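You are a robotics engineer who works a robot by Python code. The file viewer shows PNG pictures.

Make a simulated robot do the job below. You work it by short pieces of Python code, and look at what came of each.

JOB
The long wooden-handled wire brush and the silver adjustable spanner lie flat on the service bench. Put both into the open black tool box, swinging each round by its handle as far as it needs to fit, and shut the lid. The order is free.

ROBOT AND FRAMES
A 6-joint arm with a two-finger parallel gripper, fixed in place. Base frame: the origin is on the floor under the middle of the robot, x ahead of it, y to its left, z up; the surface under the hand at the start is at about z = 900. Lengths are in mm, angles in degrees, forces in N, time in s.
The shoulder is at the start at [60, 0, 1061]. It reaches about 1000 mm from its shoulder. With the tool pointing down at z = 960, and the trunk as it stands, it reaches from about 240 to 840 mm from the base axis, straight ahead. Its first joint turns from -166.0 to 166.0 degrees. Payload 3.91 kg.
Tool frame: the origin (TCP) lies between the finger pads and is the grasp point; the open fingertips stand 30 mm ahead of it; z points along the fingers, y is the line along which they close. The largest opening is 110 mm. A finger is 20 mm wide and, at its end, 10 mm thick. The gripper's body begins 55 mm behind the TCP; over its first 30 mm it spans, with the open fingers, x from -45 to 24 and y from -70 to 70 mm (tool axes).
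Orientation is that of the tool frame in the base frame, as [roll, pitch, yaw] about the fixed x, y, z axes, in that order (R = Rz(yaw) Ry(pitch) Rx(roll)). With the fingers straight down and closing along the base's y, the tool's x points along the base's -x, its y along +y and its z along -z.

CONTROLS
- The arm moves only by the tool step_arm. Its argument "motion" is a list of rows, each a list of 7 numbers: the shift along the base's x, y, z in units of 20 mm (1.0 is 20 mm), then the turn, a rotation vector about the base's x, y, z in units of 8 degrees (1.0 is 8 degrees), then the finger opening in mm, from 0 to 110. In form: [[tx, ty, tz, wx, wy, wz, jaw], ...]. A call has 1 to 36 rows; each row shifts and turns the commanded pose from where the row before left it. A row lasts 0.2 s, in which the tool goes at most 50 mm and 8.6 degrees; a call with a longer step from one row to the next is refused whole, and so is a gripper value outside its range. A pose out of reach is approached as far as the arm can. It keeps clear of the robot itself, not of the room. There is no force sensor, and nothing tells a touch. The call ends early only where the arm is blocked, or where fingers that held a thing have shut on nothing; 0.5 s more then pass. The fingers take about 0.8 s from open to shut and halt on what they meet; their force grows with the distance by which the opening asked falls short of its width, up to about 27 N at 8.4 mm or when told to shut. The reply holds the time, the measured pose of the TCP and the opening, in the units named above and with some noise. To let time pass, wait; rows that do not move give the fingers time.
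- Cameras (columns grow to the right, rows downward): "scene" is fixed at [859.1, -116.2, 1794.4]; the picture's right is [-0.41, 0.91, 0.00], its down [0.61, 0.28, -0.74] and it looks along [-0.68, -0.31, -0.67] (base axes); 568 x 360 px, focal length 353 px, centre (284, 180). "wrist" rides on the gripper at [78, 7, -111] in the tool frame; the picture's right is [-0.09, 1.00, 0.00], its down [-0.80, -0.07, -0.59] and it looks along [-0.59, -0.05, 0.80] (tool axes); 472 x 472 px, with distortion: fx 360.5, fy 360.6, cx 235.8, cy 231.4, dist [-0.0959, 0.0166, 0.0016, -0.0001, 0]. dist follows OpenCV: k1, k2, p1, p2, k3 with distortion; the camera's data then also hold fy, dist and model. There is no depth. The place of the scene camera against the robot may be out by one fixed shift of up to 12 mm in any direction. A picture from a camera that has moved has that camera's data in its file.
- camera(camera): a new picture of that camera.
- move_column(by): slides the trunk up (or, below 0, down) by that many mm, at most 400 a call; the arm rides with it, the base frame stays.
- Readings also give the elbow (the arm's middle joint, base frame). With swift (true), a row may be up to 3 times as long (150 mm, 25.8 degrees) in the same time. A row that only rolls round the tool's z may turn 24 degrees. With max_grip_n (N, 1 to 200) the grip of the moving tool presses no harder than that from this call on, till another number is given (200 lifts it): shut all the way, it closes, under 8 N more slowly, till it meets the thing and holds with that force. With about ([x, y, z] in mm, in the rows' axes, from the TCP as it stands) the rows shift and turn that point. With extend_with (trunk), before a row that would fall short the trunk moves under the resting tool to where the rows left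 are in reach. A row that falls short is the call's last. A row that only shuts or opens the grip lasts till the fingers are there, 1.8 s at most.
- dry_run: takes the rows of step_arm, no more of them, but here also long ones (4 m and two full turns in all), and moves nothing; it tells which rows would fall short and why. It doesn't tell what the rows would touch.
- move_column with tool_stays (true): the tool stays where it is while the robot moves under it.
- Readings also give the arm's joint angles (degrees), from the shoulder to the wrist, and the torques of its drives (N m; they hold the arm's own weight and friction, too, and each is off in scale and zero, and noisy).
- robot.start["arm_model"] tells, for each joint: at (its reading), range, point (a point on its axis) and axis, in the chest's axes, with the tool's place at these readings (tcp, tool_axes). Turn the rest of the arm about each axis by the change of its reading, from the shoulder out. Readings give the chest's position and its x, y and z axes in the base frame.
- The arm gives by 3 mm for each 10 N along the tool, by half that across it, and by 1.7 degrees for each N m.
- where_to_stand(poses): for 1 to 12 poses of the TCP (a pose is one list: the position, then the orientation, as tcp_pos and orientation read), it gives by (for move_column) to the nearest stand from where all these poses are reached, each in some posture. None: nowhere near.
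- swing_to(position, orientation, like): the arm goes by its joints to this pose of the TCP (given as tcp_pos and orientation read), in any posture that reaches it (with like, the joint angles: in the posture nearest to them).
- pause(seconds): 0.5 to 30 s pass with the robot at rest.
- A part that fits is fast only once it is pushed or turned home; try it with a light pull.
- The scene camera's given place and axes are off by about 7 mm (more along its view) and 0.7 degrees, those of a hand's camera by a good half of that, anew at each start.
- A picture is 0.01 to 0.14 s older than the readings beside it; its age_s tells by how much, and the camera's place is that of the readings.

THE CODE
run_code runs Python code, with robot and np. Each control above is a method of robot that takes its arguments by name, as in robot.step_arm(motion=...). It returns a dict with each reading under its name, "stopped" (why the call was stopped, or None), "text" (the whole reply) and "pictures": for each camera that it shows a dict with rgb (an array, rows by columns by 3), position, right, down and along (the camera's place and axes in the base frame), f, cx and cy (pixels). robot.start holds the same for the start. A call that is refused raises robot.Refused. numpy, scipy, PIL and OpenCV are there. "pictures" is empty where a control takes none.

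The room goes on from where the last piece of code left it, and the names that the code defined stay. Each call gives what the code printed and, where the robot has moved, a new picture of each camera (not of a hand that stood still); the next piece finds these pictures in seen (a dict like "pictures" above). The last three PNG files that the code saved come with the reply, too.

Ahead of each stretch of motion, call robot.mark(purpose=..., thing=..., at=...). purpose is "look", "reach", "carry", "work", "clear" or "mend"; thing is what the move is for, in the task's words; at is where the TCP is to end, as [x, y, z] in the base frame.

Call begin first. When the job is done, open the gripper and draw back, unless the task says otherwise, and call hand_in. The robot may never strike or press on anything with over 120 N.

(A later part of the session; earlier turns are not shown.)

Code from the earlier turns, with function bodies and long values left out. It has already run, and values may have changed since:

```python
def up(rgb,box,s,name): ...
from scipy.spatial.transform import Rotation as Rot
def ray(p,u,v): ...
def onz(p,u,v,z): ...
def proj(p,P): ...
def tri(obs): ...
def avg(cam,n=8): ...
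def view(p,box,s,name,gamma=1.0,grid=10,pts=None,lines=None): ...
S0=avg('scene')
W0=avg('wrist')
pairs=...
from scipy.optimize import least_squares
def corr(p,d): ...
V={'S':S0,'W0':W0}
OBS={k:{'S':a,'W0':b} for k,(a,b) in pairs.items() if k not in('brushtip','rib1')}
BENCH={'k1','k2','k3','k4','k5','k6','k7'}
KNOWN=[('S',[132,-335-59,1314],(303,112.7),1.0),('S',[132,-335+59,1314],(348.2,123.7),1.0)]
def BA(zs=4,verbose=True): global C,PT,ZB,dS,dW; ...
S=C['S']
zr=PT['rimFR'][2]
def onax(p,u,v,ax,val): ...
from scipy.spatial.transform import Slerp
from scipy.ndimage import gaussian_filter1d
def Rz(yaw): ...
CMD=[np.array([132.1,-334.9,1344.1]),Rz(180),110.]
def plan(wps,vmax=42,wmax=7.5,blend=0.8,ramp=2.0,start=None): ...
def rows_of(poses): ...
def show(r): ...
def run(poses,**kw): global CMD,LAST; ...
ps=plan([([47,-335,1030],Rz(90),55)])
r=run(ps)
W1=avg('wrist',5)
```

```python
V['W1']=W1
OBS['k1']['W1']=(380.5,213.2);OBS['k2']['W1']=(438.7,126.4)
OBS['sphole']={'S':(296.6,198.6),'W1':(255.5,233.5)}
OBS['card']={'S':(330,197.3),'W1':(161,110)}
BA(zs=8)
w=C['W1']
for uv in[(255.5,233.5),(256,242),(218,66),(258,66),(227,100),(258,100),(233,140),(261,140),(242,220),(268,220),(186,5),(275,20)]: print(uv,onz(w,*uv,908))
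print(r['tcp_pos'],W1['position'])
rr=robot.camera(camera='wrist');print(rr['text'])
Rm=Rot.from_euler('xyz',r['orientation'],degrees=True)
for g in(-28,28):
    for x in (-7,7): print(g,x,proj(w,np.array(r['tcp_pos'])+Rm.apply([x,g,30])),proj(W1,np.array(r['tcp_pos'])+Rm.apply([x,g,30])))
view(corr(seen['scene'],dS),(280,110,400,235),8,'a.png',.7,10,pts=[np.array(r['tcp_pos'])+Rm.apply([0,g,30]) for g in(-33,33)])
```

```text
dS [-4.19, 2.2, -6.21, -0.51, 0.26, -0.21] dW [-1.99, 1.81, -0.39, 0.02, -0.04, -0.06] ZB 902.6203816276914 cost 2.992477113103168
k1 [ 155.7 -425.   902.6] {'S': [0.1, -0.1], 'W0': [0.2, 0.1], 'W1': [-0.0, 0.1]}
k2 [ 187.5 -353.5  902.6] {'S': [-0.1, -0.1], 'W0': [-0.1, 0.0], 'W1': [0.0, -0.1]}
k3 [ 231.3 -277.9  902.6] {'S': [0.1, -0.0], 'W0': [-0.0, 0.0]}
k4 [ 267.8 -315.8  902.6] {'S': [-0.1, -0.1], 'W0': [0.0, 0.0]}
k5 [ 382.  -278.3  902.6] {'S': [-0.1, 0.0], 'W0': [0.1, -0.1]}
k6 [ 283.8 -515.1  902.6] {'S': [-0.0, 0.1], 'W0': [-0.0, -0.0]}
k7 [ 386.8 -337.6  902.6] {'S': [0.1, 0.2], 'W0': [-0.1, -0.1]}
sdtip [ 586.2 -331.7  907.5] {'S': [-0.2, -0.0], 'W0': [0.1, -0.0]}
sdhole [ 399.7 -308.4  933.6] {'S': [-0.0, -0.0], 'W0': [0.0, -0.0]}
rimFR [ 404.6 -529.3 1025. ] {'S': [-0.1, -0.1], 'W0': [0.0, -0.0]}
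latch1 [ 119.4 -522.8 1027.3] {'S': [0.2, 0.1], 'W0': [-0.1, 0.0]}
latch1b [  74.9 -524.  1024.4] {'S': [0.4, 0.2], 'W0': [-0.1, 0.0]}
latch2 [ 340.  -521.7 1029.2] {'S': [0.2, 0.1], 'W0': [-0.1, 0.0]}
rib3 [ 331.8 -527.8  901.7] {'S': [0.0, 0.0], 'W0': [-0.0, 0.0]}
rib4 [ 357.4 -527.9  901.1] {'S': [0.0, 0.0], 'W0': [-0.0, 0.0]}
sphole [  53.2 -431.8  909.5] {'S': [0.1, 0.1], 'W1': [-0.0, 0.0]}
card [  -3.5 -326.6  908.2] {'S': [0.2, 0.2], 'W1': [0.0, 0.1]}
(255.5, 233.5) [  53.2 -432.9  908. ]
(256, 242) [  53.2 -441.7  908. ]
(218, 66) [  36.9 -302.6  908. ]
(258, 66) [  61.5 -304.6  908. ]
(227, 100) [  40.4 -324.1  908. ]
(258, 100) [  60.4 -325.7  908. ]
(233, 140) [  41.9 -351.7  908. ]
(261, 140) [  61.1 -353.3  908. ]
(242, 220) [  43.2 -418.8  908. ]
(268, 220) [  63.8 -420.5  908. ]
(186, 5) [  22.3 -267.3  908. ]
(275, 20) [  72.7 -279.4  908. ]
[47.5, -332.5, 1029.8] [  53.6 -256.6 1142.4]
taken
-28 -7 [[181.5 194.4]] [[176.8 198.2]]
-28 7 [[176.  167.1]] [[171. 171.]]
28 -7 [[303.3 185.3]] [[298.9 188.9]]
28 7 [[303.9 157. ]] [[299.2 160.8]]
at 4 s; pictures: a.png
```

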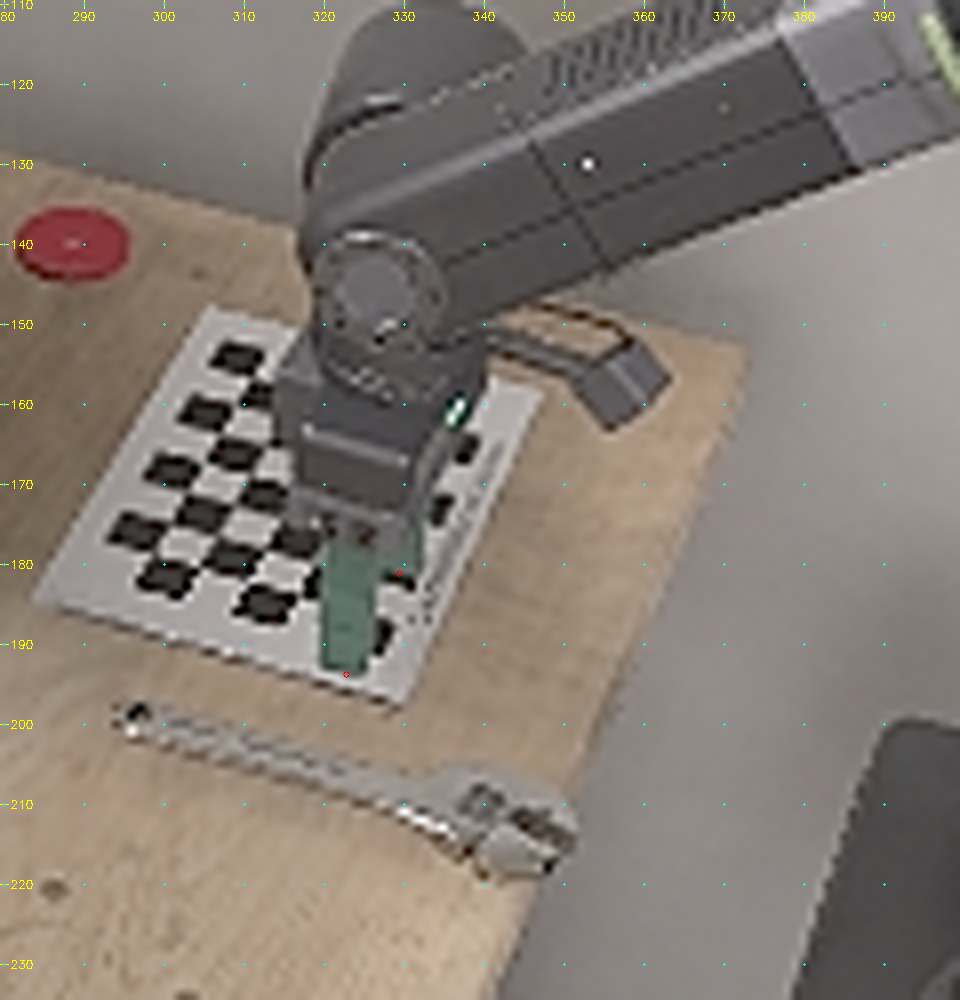

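```python
robot.mark(purpose='reach',thing='silver adjustable spanner',at=[50.5,-328,934])
r=run(plan([([50.2,-330,934],Rz(91.3),42)],vmax=28))
W2=avg('wrist',5);S2=avg('scene',5)
Rm=Rot.from_euler('xyz',r['orientation'],degrees=True)
view(corr(W2,dW),(0,0,472,320),3,'a.png',1,20,pts=[PT['card'],onz(C['W1'],170.3,116.6,ZB)])
view(corr(S2,dS),(280,150,380,235),10,'b.png',.7,10,pts=[np.array(r['tcp_pos'])+Rm.apply([0,g,30]) for g in(-26,26)])
```

```text
{'stopped': None, 'time_s': 5.7, 'tcp_pos': [50.9, -328.0, 933.9], 'orientation': [-179.8, -0.2, 91.3], 'finger_gap': 42.1, 'joint angles': [79.9, 28.1, 0.0, 117.6, -0.2, 34.4, 9.0], 'joint torques': [-0.94, -13.31, 0.1, -4.12, -0.51, 0.04, 0.02], 'chest position': [-0.5, -1.0, 1060.5]}
cmd [  50.2 -330.   934. ] [-180.     0.    91.3]
at 6 s; pictures: scene, wrist, a.png, b.png
```

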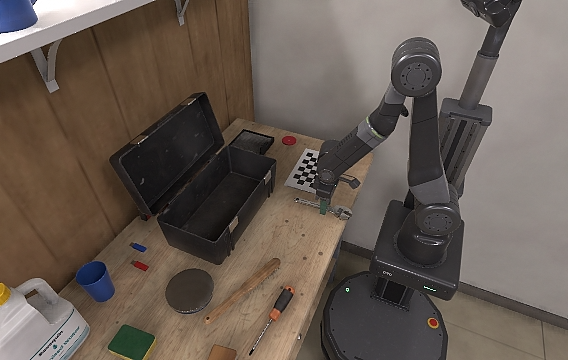

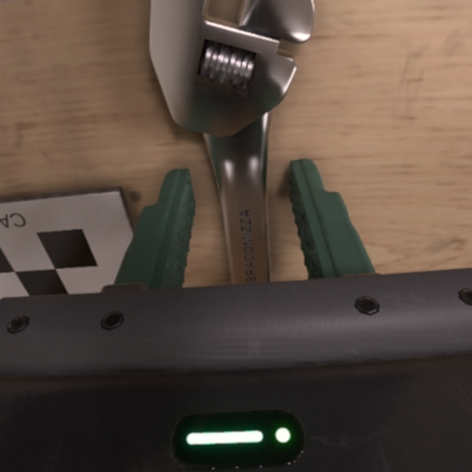

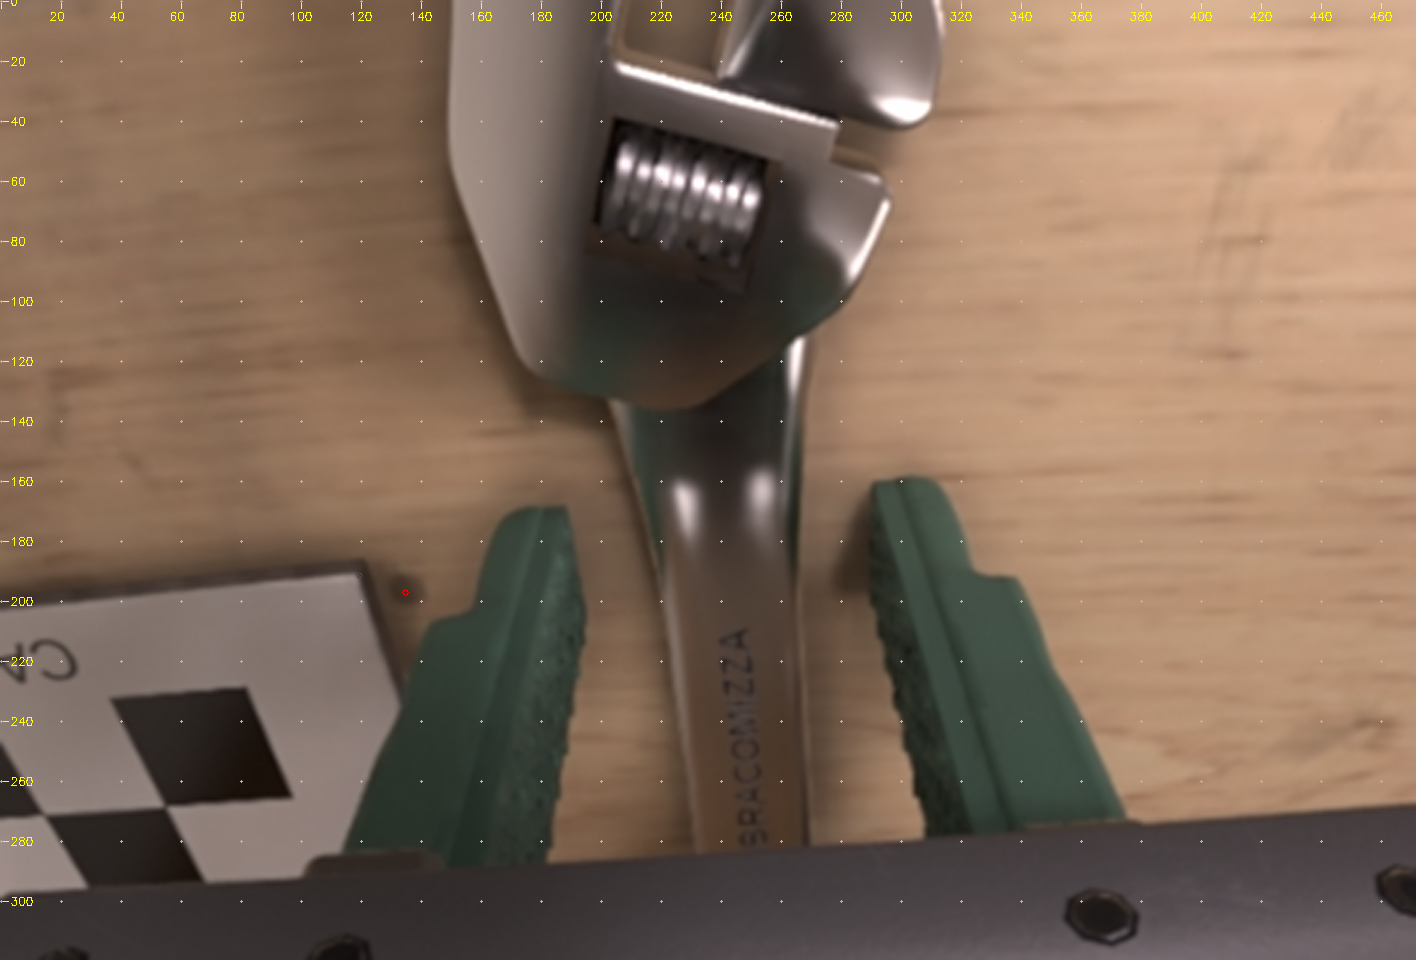

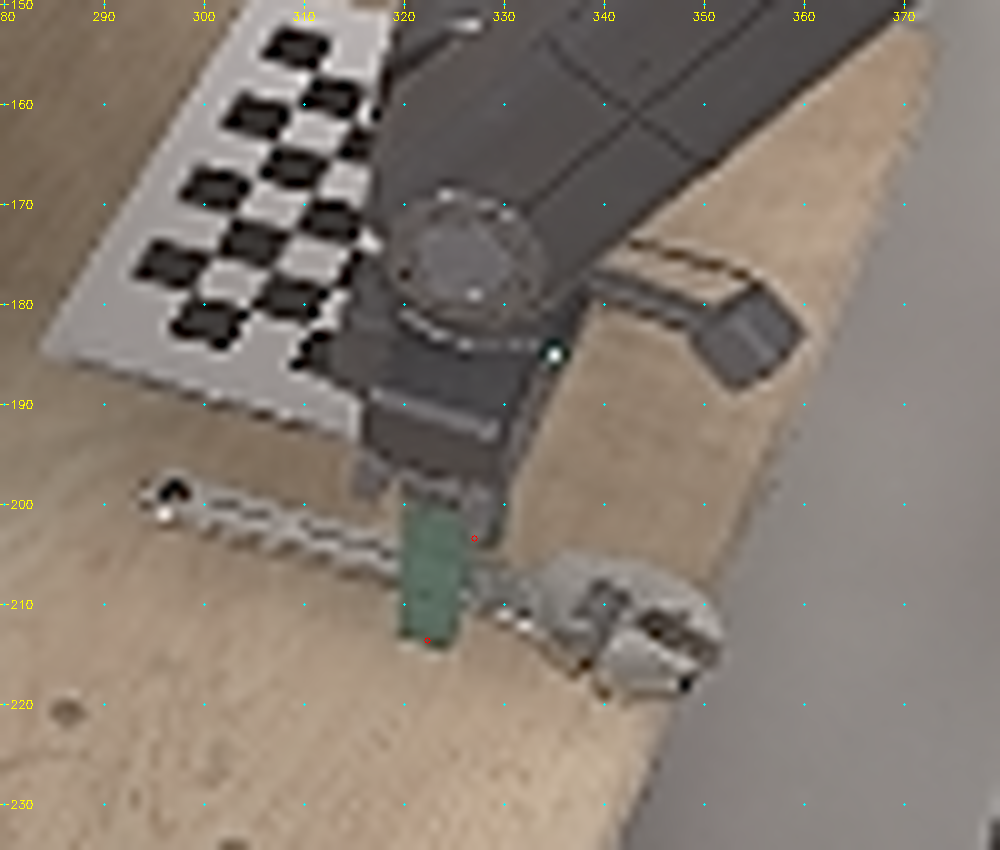

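```python
def grip(g,**kw):
    global CMD,LAST
    r=robot.step_arm(motion=[[0,0,0,0,0,0,g]],**kw);CMD[2]=float(g);LAST=r;show(r);return r
r=grip(0)
```

```text
{'stopped': None, 'time_s': 6.7, 'tcp_pos': [51.8, -327.8, 934.6], 'orientation': [180.0, 0.0, 91.3], 'finger_gap': 22.3, 'joint angles': [79.9, 28.0, 0.0, 117.6, 0.0, 34.4, 8.8], 'joint torques': [-1.21, -12.34, 0.26, -4.22, -0.42, 0.03, 0.06], 'chest position': [-0.6, -0.9, 1060.5]}
at 7 s; pictures: scene, wrist
```

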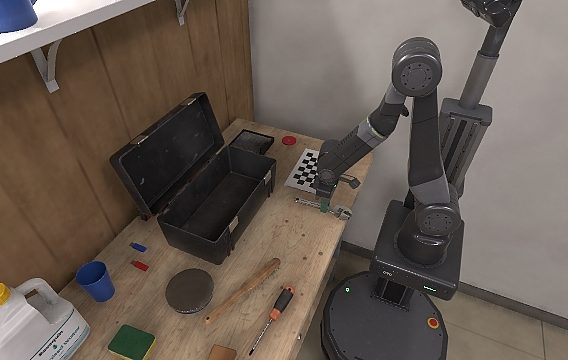

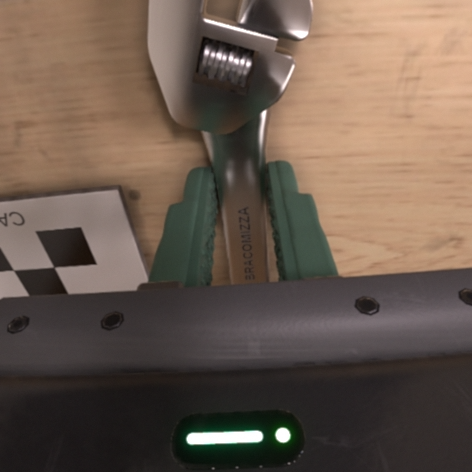

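```python
full=plan([([50,-332,1085],Rz(91.3),0),([150,-652,1095],Rz(180),0),([150,-652,940],Rz(180),0)],vmax=36)
print(len(full),robot.dry_run(motion=rows_of(full))['text'])
robot.mark(purpose='carry',thing='silver adjustable spanner',at=[150,-650,940])
r=run(plan([([50.2,-330,985],Rz(91.3),0)],vmax=22))
```

```text
24 every row is in reach
{'stopped': None, 'time_s': 8.0, 'tcp_pos': [50.2, -327.6, 984.2], 'orientation': [179.9, 0.1, 91.3], 'finger_gap': 22.2, 'joint angles': [80.1, 20.4, 0.0, 115.1, 0.0, 44.4, 8.6], 'joint torques': [-1.34, -11.23, 0.04, -6.29, -0.82, 0.06, 0.03], 'chest position': [-0.5, -0.8, 1060.5]}
cmd [  50.2 -330.   985. ] [-180.     0.    91.3]
at 8 s; pictures: scene, wrist
```

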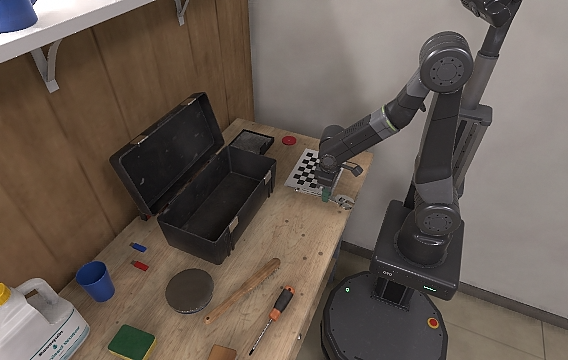

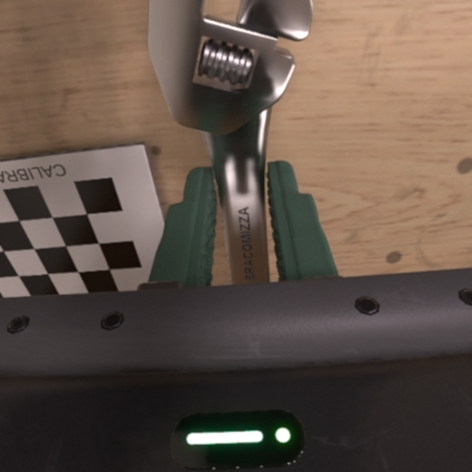

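```python
r=run(plan([([54,-345,1095],Rz(100),0),([140,-630,1102],Rz(176),0),([150,-652,1065],Rz(180),0)],vmax=36))
W3=avg('wrist',6);S3=avg('scene',5)
def boxlines(x0=15,x1=404,y0=-727,y1=-528.5,zr=1025,zf=905):
    L=[[(x0,y0,z),(x1,y0,z),(x1,y1,z),(x0,y1,z),(x0,y0,z)] for z in(zr,zf)]
    return L
view(corr(W3,dW),(0,0,472,320),3,'a.png',.6,20,lines=boxlines())
view(corr(S3,dS),(100,60,330,275),5,'b.png',.6,10)
```

```text
{'stopped': None, 'time_s': 11.9, 'tcp_pos': [151.7, -648.7, 1065.1], 'orientation': [-179.8, 0.0, -180.0], 'finger_gap': 22.3, 'joint angles': [76.2, 50.5, 0.0, 47.7, 0.0, 81.5, -76.2], 'joint torques': [-1.28, -27.71, 0.17, -9.63, -1.18, -0.03, 0.07], 'chest position': [0.6, -2.5, 1061.2]}
cmd [ 150. -652. 1065.] [180.   0. 180.]
at 12 s; pictures: scene, wrist, a.png, b.png
```

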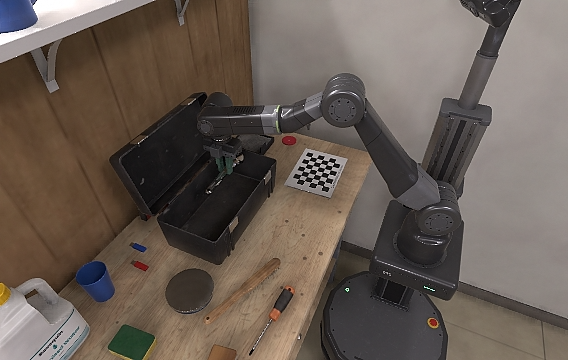

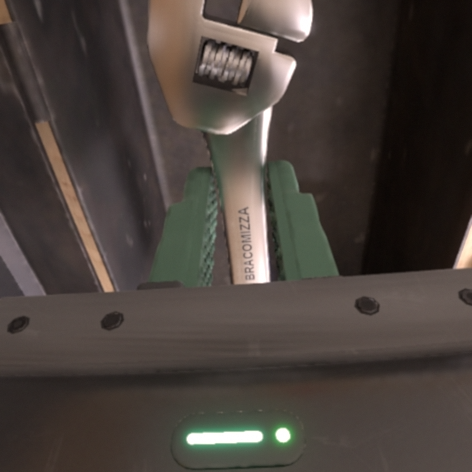

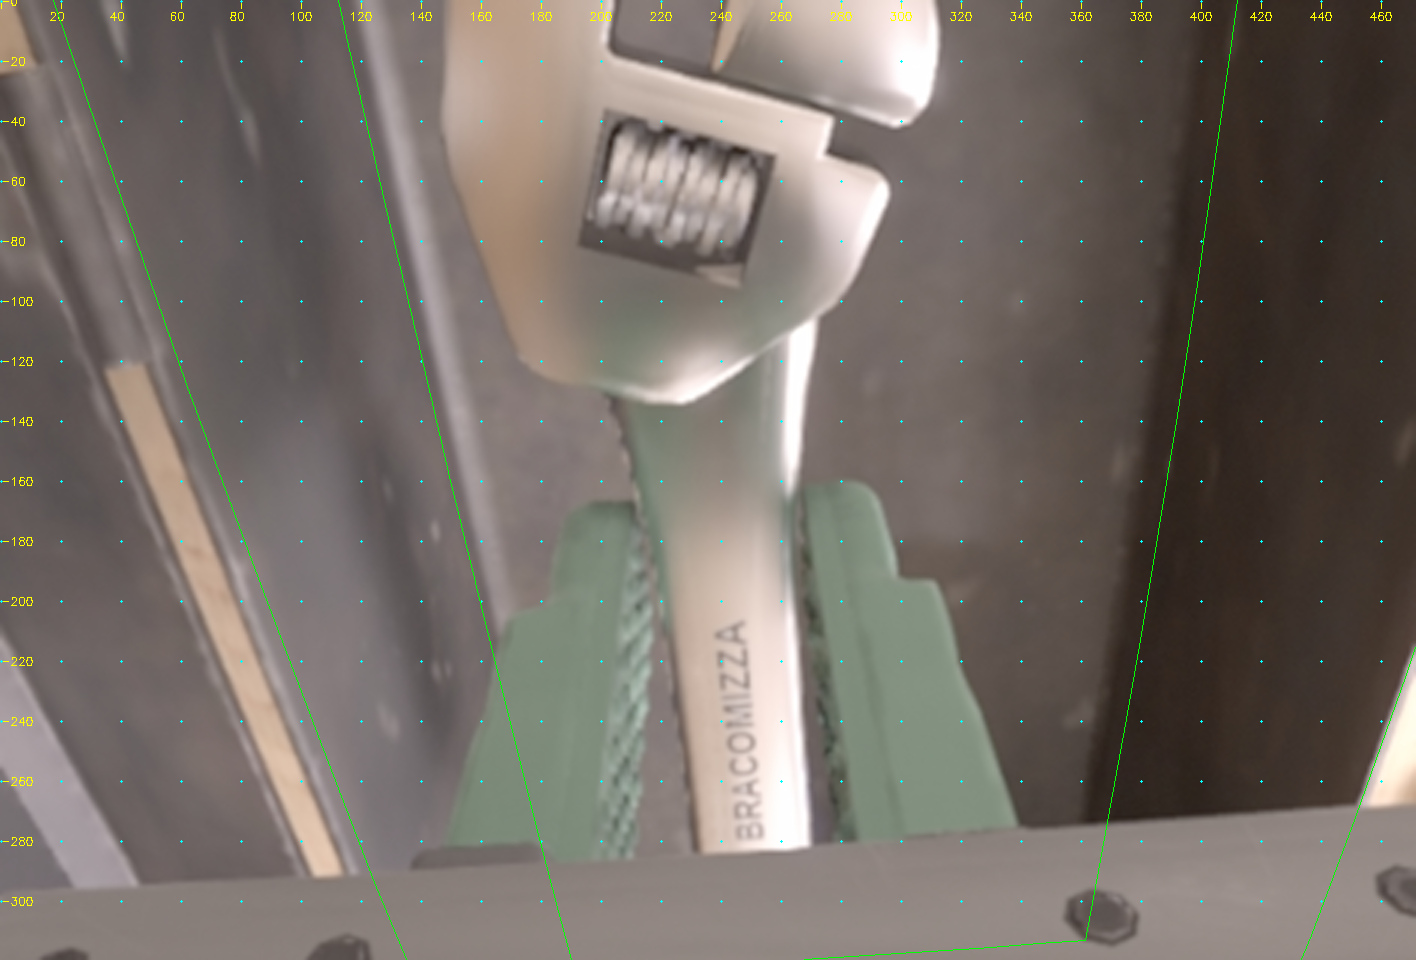

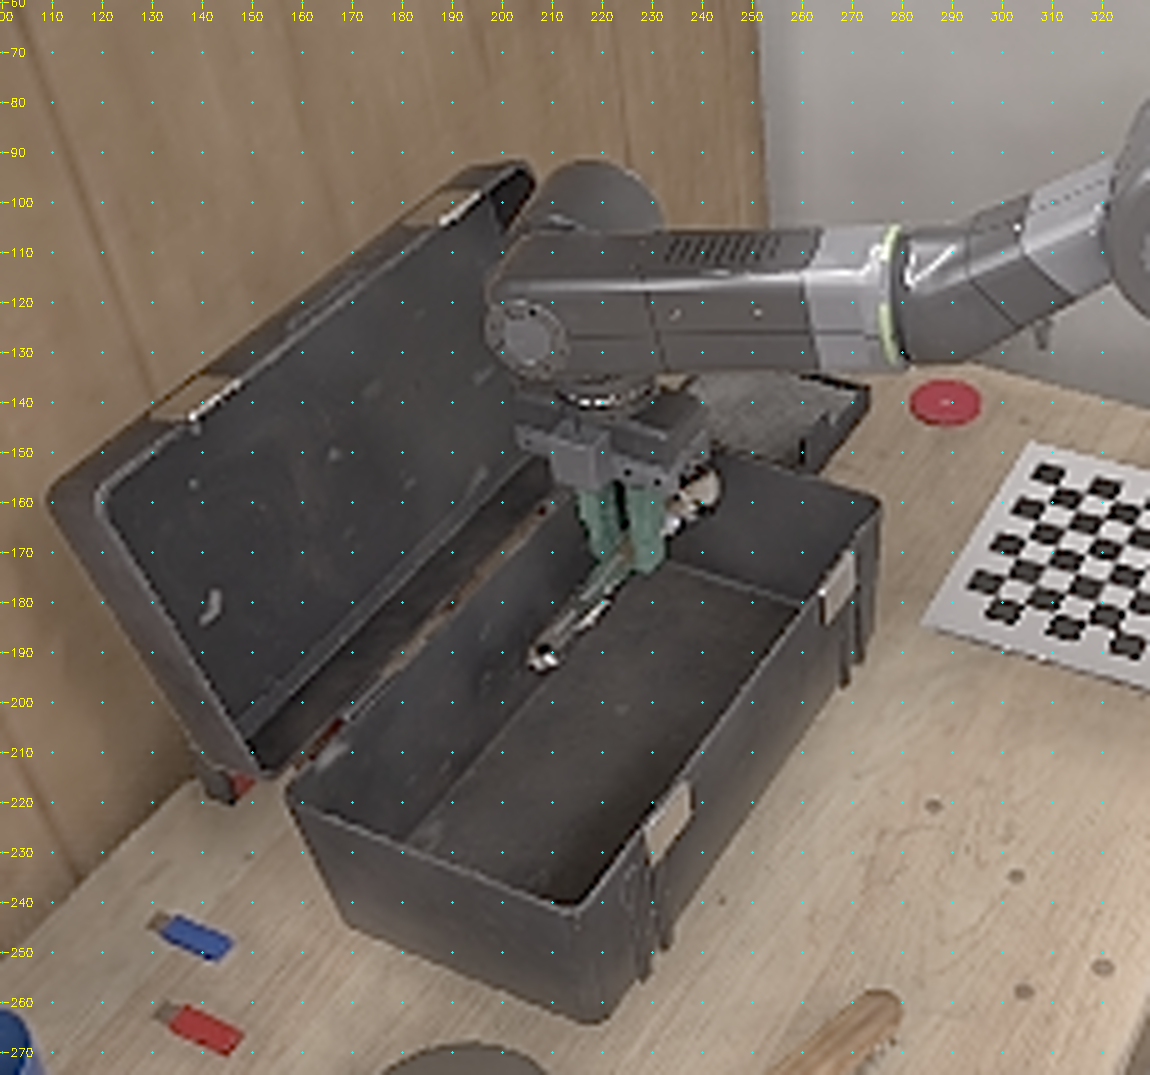

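```python
print(tri([(C['S'],224,201.3),(C['W0'],28,95)]))
print(tri([(C['S'],186,226),(C['W0'],35,183)]))
w=corr(W3,dW)
for z in(903,906,910,915):
    print(z,onz(w,125,10,z),onz(w,165,200,z),'|',onz(C['W0'],0,118,z),onz(C['W0'],44,216,z),'|',onz(C['S'],205,201,z),'|',onz(w,399,10,z),onz(w,362,270,z))
print(onz(w,54,122,1025),onz(w,119,290,1025))
```

```text
(array([ 168.6, -659.2,  906.5]), [0.1, 0.1])
(array([ 318. , -710. ,  908.3]), [1.2, 1.2])
903 [  83.8 -720.7  903. ] [ 235.4 -722.8  903. ] | [ 198.5 -723.5  903. ] [ 390.6 -724.   903. ] | [ 192.5 -722.5  903. ] | [  98.7 -535.6  903. ] [ 337.5 -535.5  903. ]
906 [  83.7 -719.8  906. ] [ 233.6 -721.9  906. ] | [ 197.8 -721.3  906. ] [ 388.8 -721.9  906. ] | [ 194.7 -720.5  906. ] | [  98.5 -536.8  906. ] [ 334.6 -536.7  906. ]
910 [  83.5 -718.7  910. ] [ 231.2 -720.8  910. ] | [ 196.7 -718.5  910. ] [ 386.3 -719.   910. ] | [ 197.8 -717.8  910. ] | [  98.1 -538.4  910. ] [ 330.7 -538.3  910. ]
915 [  83.3 -717.3  915. ] [ 228.3 -719.4  915. ] | [ 195.4 -714.9  915. ] [ 383.3 -715.4  915. ] | [ 201.5 -714.4  915. ] | [  97.6 -540.4  915. ] [ 325.9 -540.3  915. ]
[ 118.2 -729.7 1025. ] [ 223.7 -729.5 1025. ]
at 12 s; pictures: none, as the robot has not moved
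```

```python
r=run(plan([([148,-651,938.5],Rz(180),0)],vmax=28,ramp=2.5))
W4=avg('wrist',4)
view(corr(W4,dW),(0,0,472,320),3,'a.png',.6,20,lines=boxlines())
```

```text
{'stopped': None, 'time_s': 14.1, 'tcp_pos': [149.2, -649.6, 938.8], 'orientation': [-179.8, 0.0, -180.0], 'finger_gap': 22.3, 'joint angles': [76.5, 57.8, 0.0, 55.3, 0.0, 66.7, -76.4], 'joint torques': [-1.14, -29.2, 0.11, -8.97, -1.06, 0.1, 0.02], 'chest position': [0.7, -2.7, 1061.2]}
cmd [ 148.  -651.   938.5] [180.   0. 180.]
at 14 s; pictures: scene, wrist, a.png
```

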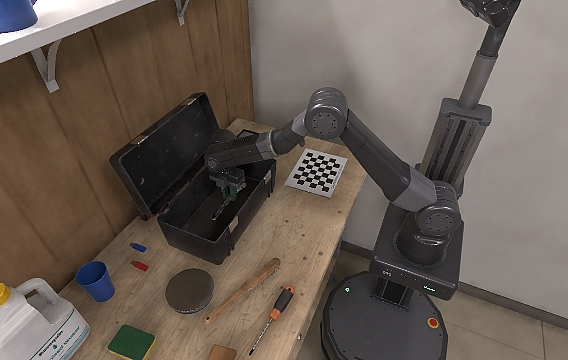

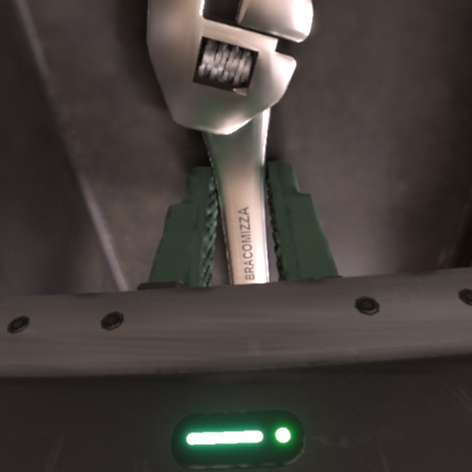

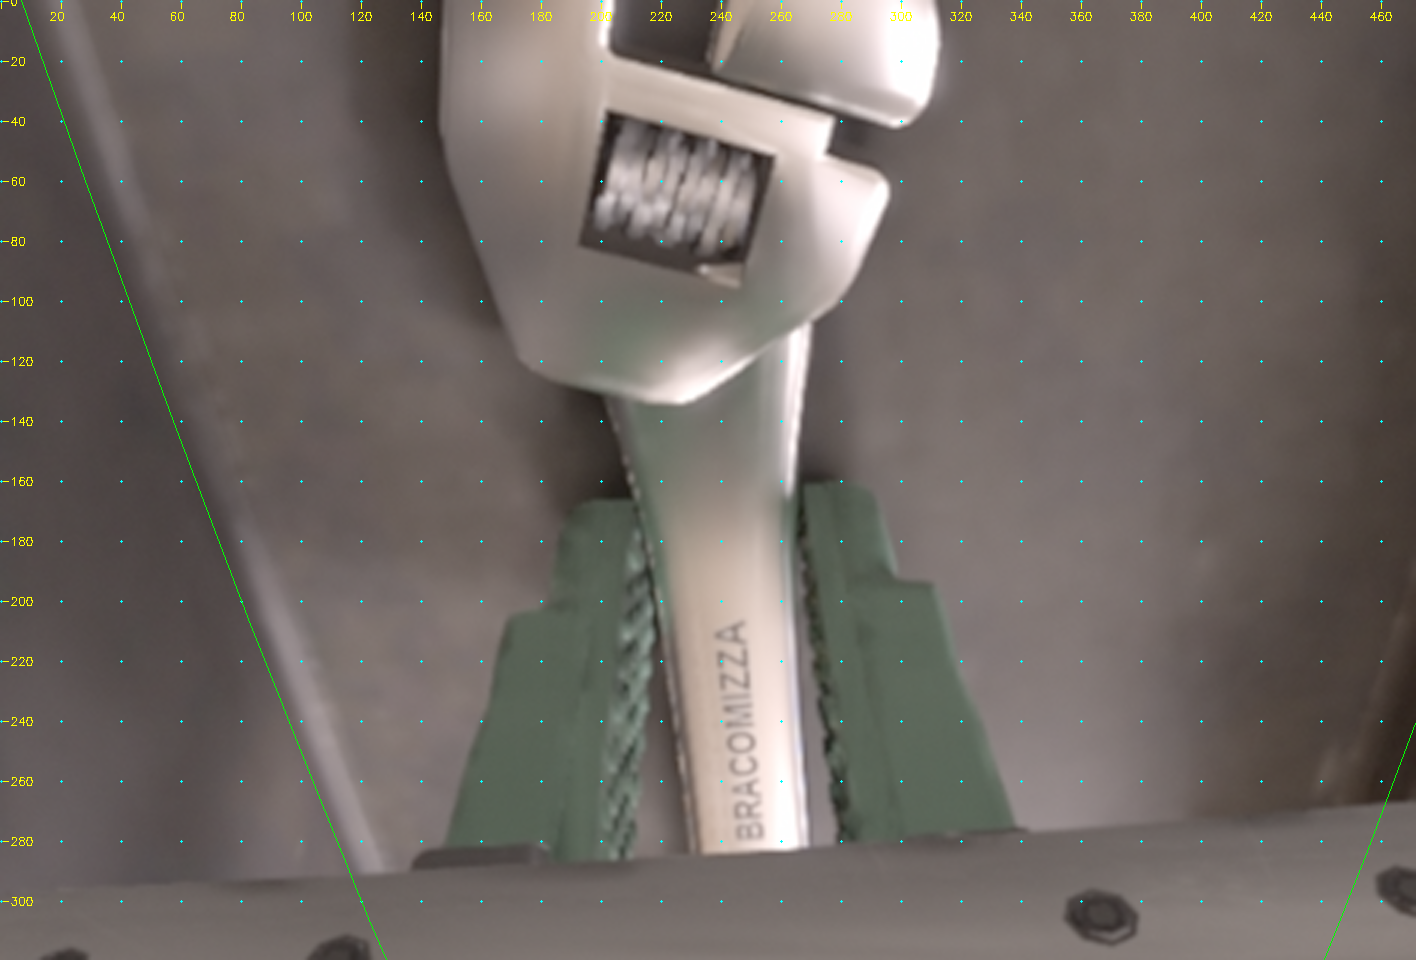

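```python
robot.mark(purpose='clear',thing='silver adjustable spanner',at=[150,-645,1090])
r=grip(42)
ps=plan([([150,-645,1105],Rz(180),42),([455,-449,1100],Rz(161),55),([477,-435,1040],Rz(159.2),55)],vmax=42)
for p in ps: print(p[0])
robot.mark(purpose='reach',thing='wooden-handled wire brush',at=[477,-434,945])
r=run(ps)
W5=avg('wrist',5);S5=avg('scene',5)
view(corr(W5,dW),(0,0,472,320),3,'a.png',1,20)
view(corr(S5,dS),(140,130,290,275),7,'b.png',.6,10)
```

```text
{'stopped': None, 'time_s': 14.9, 'tcp_pos': [148.8, -649.8, 939.3], 'orientation': [-179.9, 0.0, -180.0], 'finger_gap': 42.4, 'joint angles': [76.5, 57.9, 0.0, 55.1, 0.0, 66.8, -76.5], 'joint torques': [-1.17, -26.93, -0.01, -8.25, -0.9, 0.11, 0.02], 'chest position': [0.7, -2.4, 1061.3]}
[ 148.  -651.   938.5]
[ 148.1 -650.6  948.4]
[ 148.5 -649.6  978.1]
[ 149.  -648.1 1017.7]
[ 150.3 -646.2 1056.2]
[ 157.9 -640.4 1087.2]
[ 179.1 -626.4 1101.5]
[ 210.  -606.4 1103.9]
[ 243.3 -585.1 1103.5]
[ 276.6 -563.6 1102.9]
[ 310.  -542.2 1102.4]
[ 343.3 -520.8 1101.8]
[ 376.6 -499.4 1101.3]
[ 409.6 -478.2 1100.1]
[ 439.6 -458.9 1093.4]
[ 461.6 -444.8 1072.6]
[ 473.4 -437.3 1048.6]
[ 477. -435. 1040.]
{'stopped': None, 'time_s': 18.8, 'tcp_pos': [478.5, -432.3, 1040.3], 'orientation': [180.0, 0.0, 159.2], 'finger_gap': 54.6, 'joint angles': [39.8, 44.8, 0.0, 62.4, 0.0, 72.6, -19.0], 'joint torques': [-0.74, -24.31, -0.04, -8.48, -0.79, 0.0, -0.03], 'chest position': [1.9, -2.2, 1061.7]}
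cmd [ 477. -435. 1040.] [180.    0.  159.2]
at 19 s; pictures: scene, wrist, a.png, b.png
```

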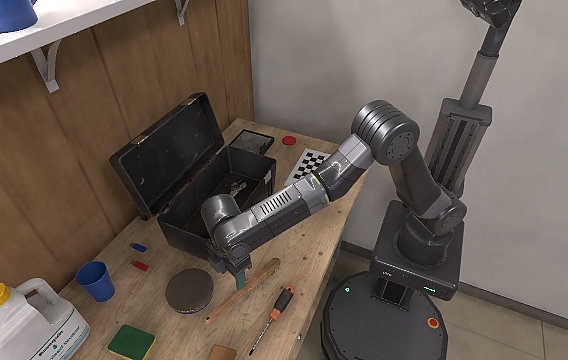

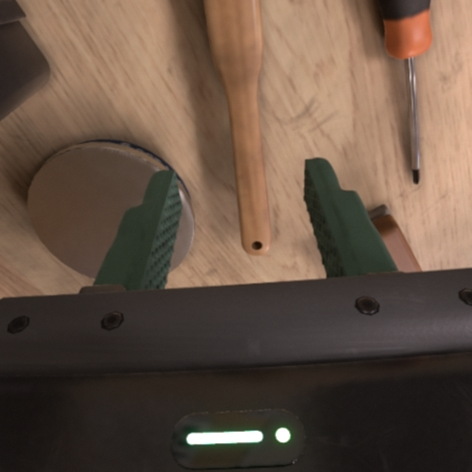

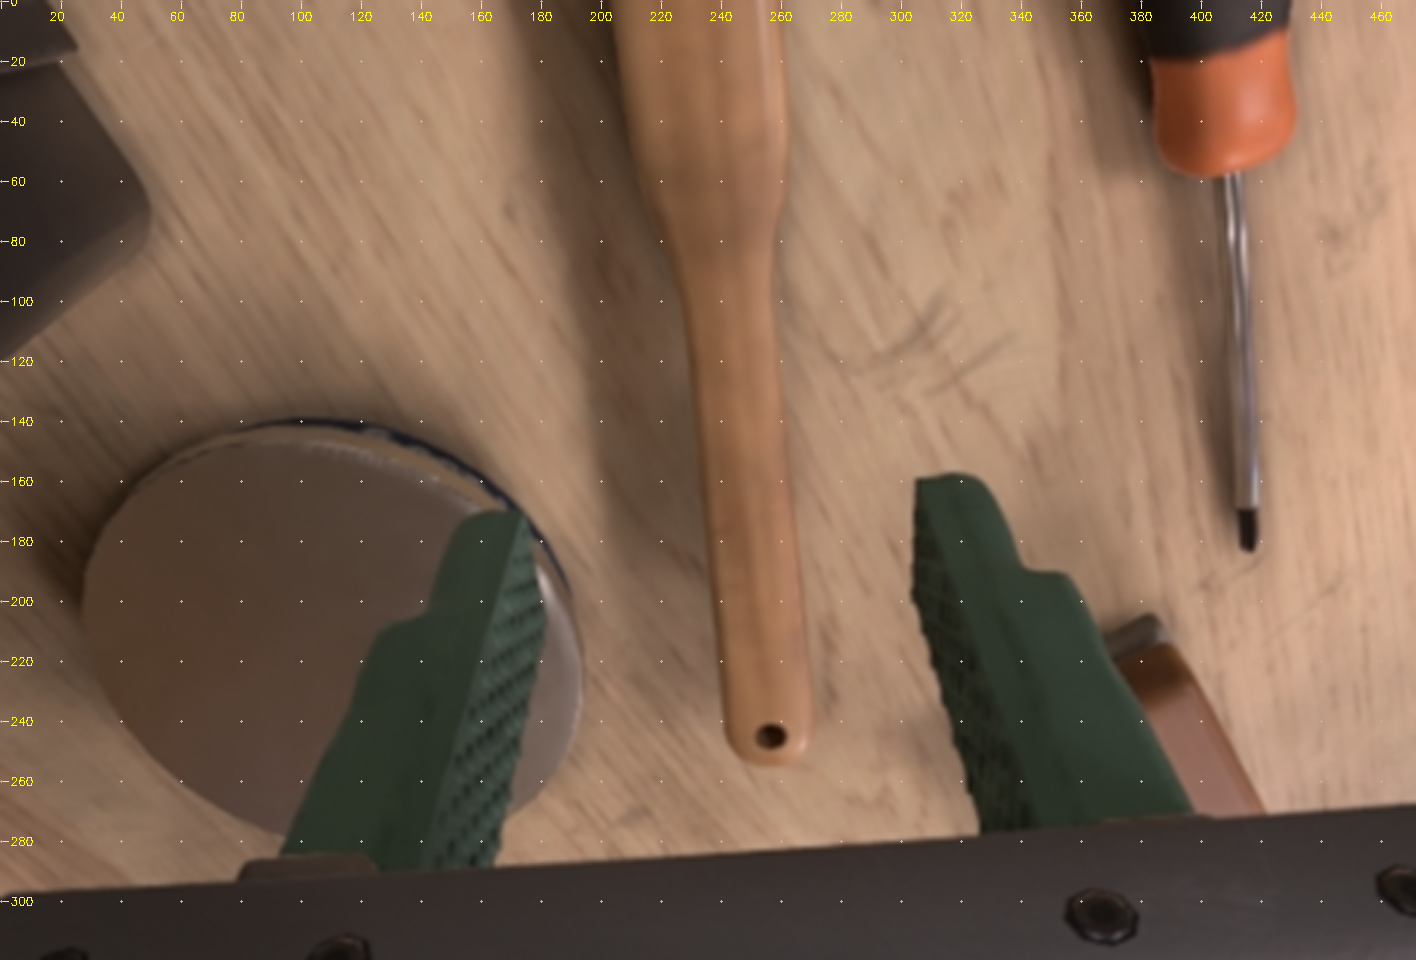

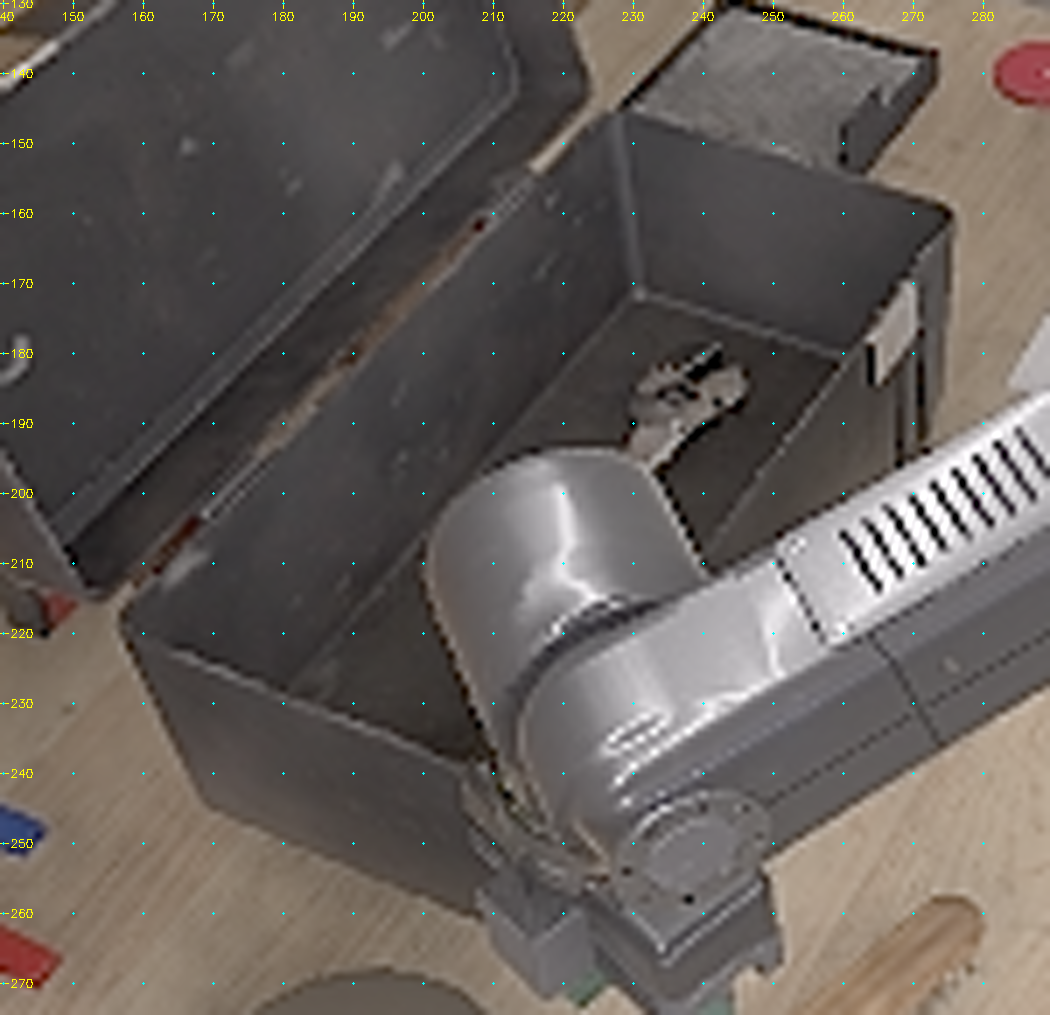

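```python
V['W5']=W5;V['W2']=W2
OBS['card']['W2']=(119.5,191)
OBS['k8']={'W1':(170.3,116.6),'W2':(135,196)};BENCH.add('k8')
OBS['sdtip']['W5']=(415.5,183)
OBS['bhole']={'S':(207.3,317.8),'W5':(256.6,245)}
OBS['k9']={'S':(234,283.8),'W5':(170,69.5)}
BA(zs=8)
w=C['W5']
for z in(930,937):
  for a,b in[((205,10),(260,10)),((211,50),(263,50)),((224,85),(258,85)),((229,110),(258,110)),((233,150),(262,150)),((240,230),(271,230))]:
    A,B=onz(w,*a,z),onz(w,*b,z);print(z,a,(A+B)/2,np.linalg.norm(A-B).round(1))
  print([onz(C['S'],*uv,z) for uv in[(276,259.5),(258,275.5),(239,292),(225,304)]])
print(onz(w,192,215,925))
```

```text
dS [-4.98, 2.85, -11.74, -0.52, 0.23, -0.13] dW [-2.22, 1.29, -0.96, -0.09, -0.09, -0.07] ZB 900.3259783113592 cost 3.8365228952317096
k1 [ 156.3 -426.4  900.3] {'S': [0.1, -0.1], 'W0': [0.1, 0.0], 'W1': [-0.0, 0.1]}
k2 [ 188.5 -354.2  900.3] {'S': [-0.1, -0.1], 'W0': [-0.0, 0.0], 'W1': [-0.0, -0.0]}
k3 [ 232.4 -278.4  900.3] {'S': [0.1, -0.1], 'W0': [-0.0, 0.0]}
k4 [ 269.2 -316.6  900.3] {'S': [-0.1, -0.1], 'W0': [0.1, 0.0]}
k5 [ 384.1 -278.9  900.3] {'S': [-0.1, 0.0], 'W0': [0.1, -0.0]}
k6 [ 285.2 -517.   900.3] {'S': [-0.0, 0.1], 'W0': [-0.0, -0.1]}
k7 [ 388.8 -338.5  900.3] {'S': [0.1, 0.2], 'W0': [-0.1, -0.1]}
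sdtip [ 590.3 -333.   906.5] {'S': [-0.4, 0.1], 'W0': [0.0, 0.6], 'W5': [0.0, -0.3]}
sdhole [ 401.8 -309.1  931.5] {'S': [-0.0, -0.0], 'W0': [0.0, -0.0]}
rimFR [ 406.5 -531.2 1023.6] {'S': [-0.0, -0.0], 'W0': [0.0, -0.0]}
latch1 [ 119.6 -524.4 1025.8] {'S': [0.2, 0.1], 'W0': [-0.1, 0.0]}
latch1b [  75.  -525.5 1022.9] {'S': [0.5, 0.3], 'W0': [-0.1, 0.1]}
latch2 [ 341.5 -523.5 1027.8] {'S': [0.3, 0.2], 'W0': [-0.1, 0.1]}
rib3 [ 333.5 -529.7  899.7] {'S': [0.0, 0.0], 'W0': [-0.0, 0.0]}
rib4 [ 359.2 -529.8  899.1] {'S': [0.0, 0.0], 'W0': [-0.0, 0.0]}
sphole [  52.8 -433.5  907.2] {'S': [-0.0, -0.0], 'W1': [0.0, -0.0]}
card [  -4.3 -326.8  907. ] {'S': [0.4, -0.2], 'W1': [0.0, 0.2], 'W2': [0.0, -0.1]}
k8 [  -0.3 -333.8  900.3] {'W1': [0.0, -0.1], 'W2': [-0.0, 0.1]}
bhole [ 566.1 -462.9  941.9] {'S': [-0.1, -0.0], 'W5': [0.0, -0.0]}
k9 [ 434.8 -465.6  900.5] {'S': [0.2, 0.1], 'W5': [-0.0, 0.0]}
930 (205, 10) [ 419.3 -411.1  930. ] 30.1
930 (211, 50) [ 439.1 -418.   930. ] 29.9
930 (224, 85) [ 458.1 -424.5  930. ] 20.5
930 (229, 110) [ 472.7 -429.7  930. ] 18.1
930 (233, 150) [ 498.3 -438.8  930. ] 19.3
930 (240, 230) [ 561.2 -461.   930. ] 24.0
[array([ 328.9, -383.3,  930. ]), array([ 398.4, -406.5,  930. ]), array([ 465.1, -429.7,  930. ]), array([ 510.7, -446. ,  930. ])]
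937 (205, 10) [ 418.9 -410.9  937. ] 29.1
937 (211, 50) [ 438.1 -417.5  937. ] 29.0
937 (224, 85) [ 456.5 -423.8  937. ] 19.9
937 (229, 110) [ 470.6 -428.8  937. ] 17.6
937 (233, 150) [ 495.5 -437.7  937. ] 18.7
937 (240, 230) [ 556.4 -459.2  937. ] 23.2
[array([ 333.3, -381.1,  937. ]), array([ 402.2, -404.2,  937. ]), array([ 468.4, -427.2,  937. ]), array([ 513.6, -443.3,  937. ])]
[ 530.4 -500.3  925. ]
at 19 s; pictures: none, as the robot has not moved
```

```python
robot.mark(purpose='reach',thing='wooden-handled wire brush',at=[475,-430.5,946])
r=run(plan([([473.8,-432.4,946],Rz(160.5),45)],vmax=28))
if not r['stopped']: r=grip(0)
GB=r
```

```text
{'stopped': None, 'time_s': 21.5, 'tcp_pos': [473.8, -430.0, 946.1], 'orientation': [-179.9, 0.0, 160.4], 'finger_gap': 44.7, 'joint angles': [39.8, 50.7, 0.0, 68.5, -0.1, 60.7, -20.1], 'joint torques': [-0.6, -24.1, 0.0, -7.74, -0.83, 0.03, -0.02], 'chest position': [1.9, -2.3, 1061.7]}
cmd [ 473.8 -432.4  946. ] [180.    0.  160.5]
{'stopped': None, 'time_s': 22.6, 'tcp_pos': [473.5, -430.3, 945.9], 'orientation': [-180.0, -0.1, 160.3], 'finger_gap': 18.6, 'joint angles': [39.9, 50.7, 0.0, 68.4, -0.1, 60.8, -20.2], 'joint torques': [-0.84, -24.39, -0.02, -7.6, -0.93, 0.07, 0.0], 'chest position': [2.0, -2.3, 1061.7]}
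at 23 s; pictures: scene, wrist
```

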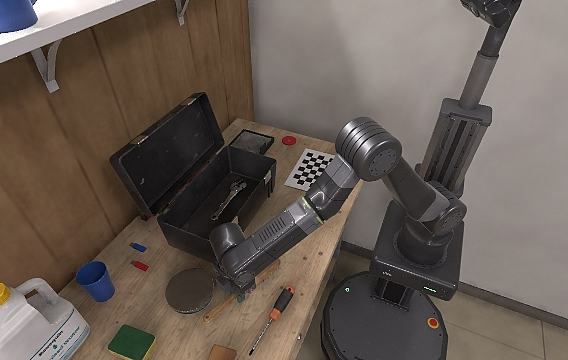

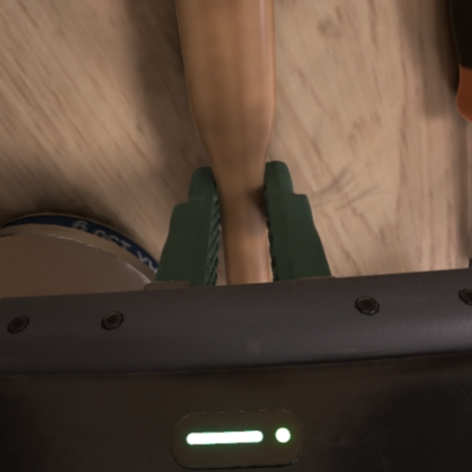

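```python
W6=seen['wrist']
robot.mark(purpose='carry',thing='wooden-handled wire brush',at=[260,-605,952])
r=run(plan([([473.8,-432.4,1030],Rz(160.5),0),([455,-447,1110],Rz(163),0)],vmax=34))
S7=avg('scene',5)
view(corr(S7,dS),(140,130,310,330),5,'b.png',.6,10)
for uv in [(246,184),(243,189),(215,217),(233,193)]: print(onz(C['S'],*uv,912))
```

```text
{'stopped': None, 'time_s': 24.5, 'tcp_pos': [455.8, -443.9, 1111.2], 'orientation': [179.8, 0.0, 162.7], 'finger_gap': 18.6, 'joint angles': [42.1, 40.3, 0.0, 58.2, 0.2, 81.3, -24.8], 'joint torques': [-1.08, -22.95, 0.01, -8.89, -1.05, 0.03, 0.04], 'chest position': [1.8, -2.3, 1061.7]}
cmd [ 455. -447. 1110.] [180.   0. 163.]
[  65.5 -630.2  912. ]
[  93.2 -627.2  912. ]
[ 250.  -646.2  912. ]
[ 126.2 -649.6  912. ]
at 24 s; pictures: scene, wrist, b.png
```

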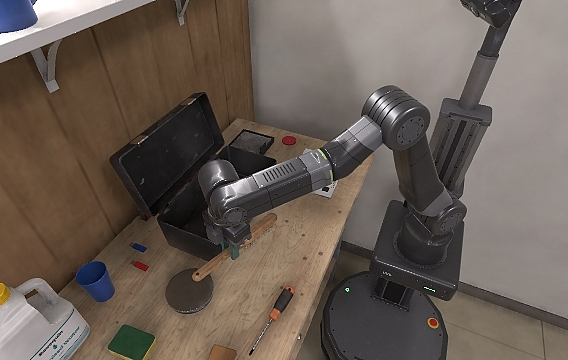

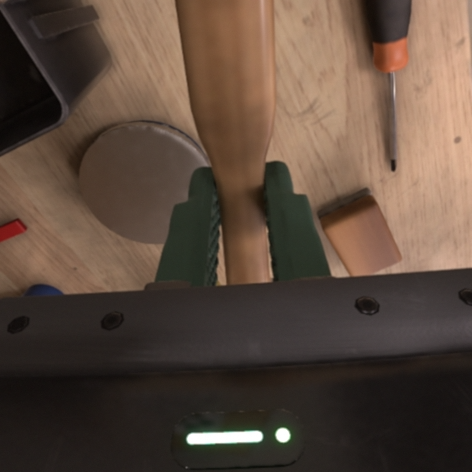

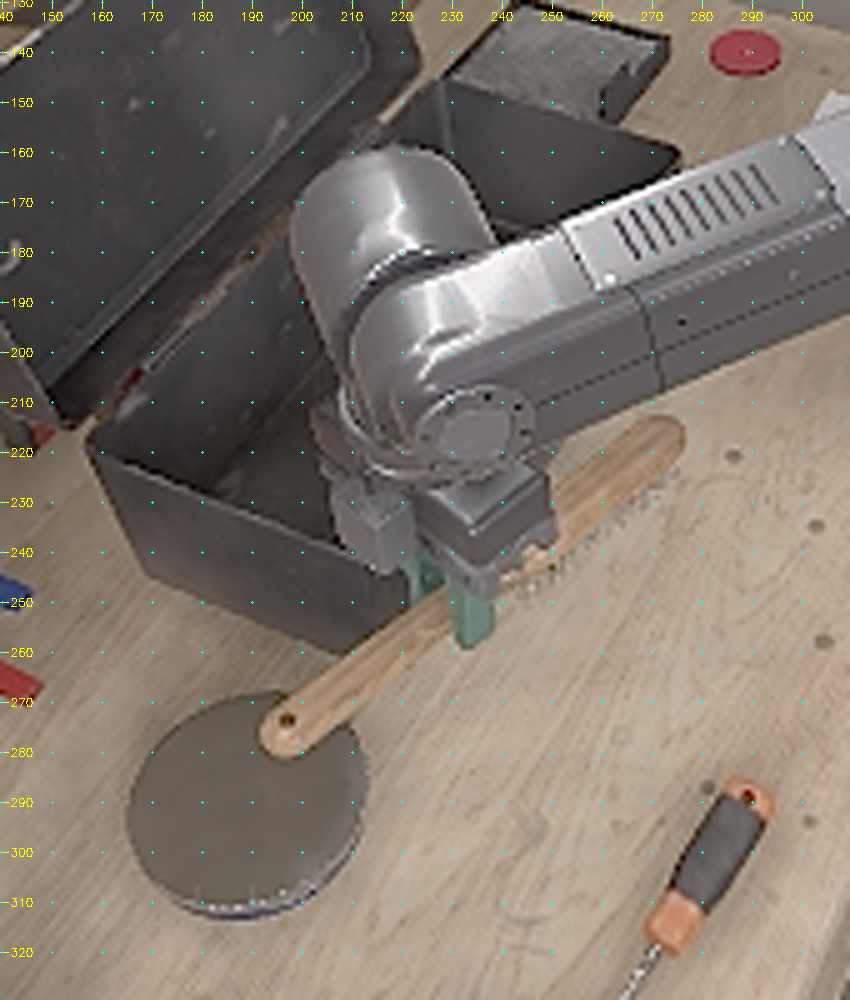

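```python
ps=plan([([255,-608,1112],Rz(180),0),([255,-608,950.3],Rz(180),0)],vmax=32,ramp=2.5)
for p in ps: print(p[0],round(p[1].as_euler('xyz',degrees=True)[2],1))
r=run(ps)
W8=avg('wrist',4);S8=avg('scene',4)
view(corr(W8,dW),(0,0,472,320),3,'a.png',.6,20)
view(corr(S8,dS),(140,130,290,275),7,'b.png',.6,10)
```

```text
[ 455. -447. 1110.] 163.0
[ 450.2 -450.9 1110. ] 163.4
[ 435.8 -462.4 1110.2] 164.6
[ 411.9 -481.7 1110.4] 166.7
[ 387.9 -501.  1110.7] 168.7
[ 363.9 -520.3 1110.9] 170.7
[ 340.  -539.6 1111.2] 172.8
[ 316.  -558.9 1111.4] 174.8
[ 292.2 -578.  1111.4] 176.8
[ 271.1 -595.1 1108. ] 178.6
[ 258.6 -605.1 1093.3] 179.7
[ 255.3 -607.8 1066.9] 180.0
[ 255.  -608.  1036.5] 180.0
[ 255.  -608.  1005.7] 180.0
[ 255.  -608.   974.9] 180.0
[ 255.  -608.   956.5] 180.0
[ 255.  -608.   950.3] 180.0
{'stopped': None, 'time_s': 27.9, 'tcp_pos': [253.7, -606.7, 950.6], 'orientation': [179.8, -0.1, 179.8], 'finger_gap': 18.6, 'joint angles': [66.4, 54.9, 0.0, 59.1, -0.1, 66.0, -66.2], 'joint torques': [-1.28, -27.62, 0.16, -8.15, -0.9, 0.03, -0.04], 'chest position': [-0.1, -2.8, 1060.7]}
cmd [ 255.  -608.   950.3] [180.   0. 180.]
at 28 s; pictures: scene, wrist, a.png, b.png
```

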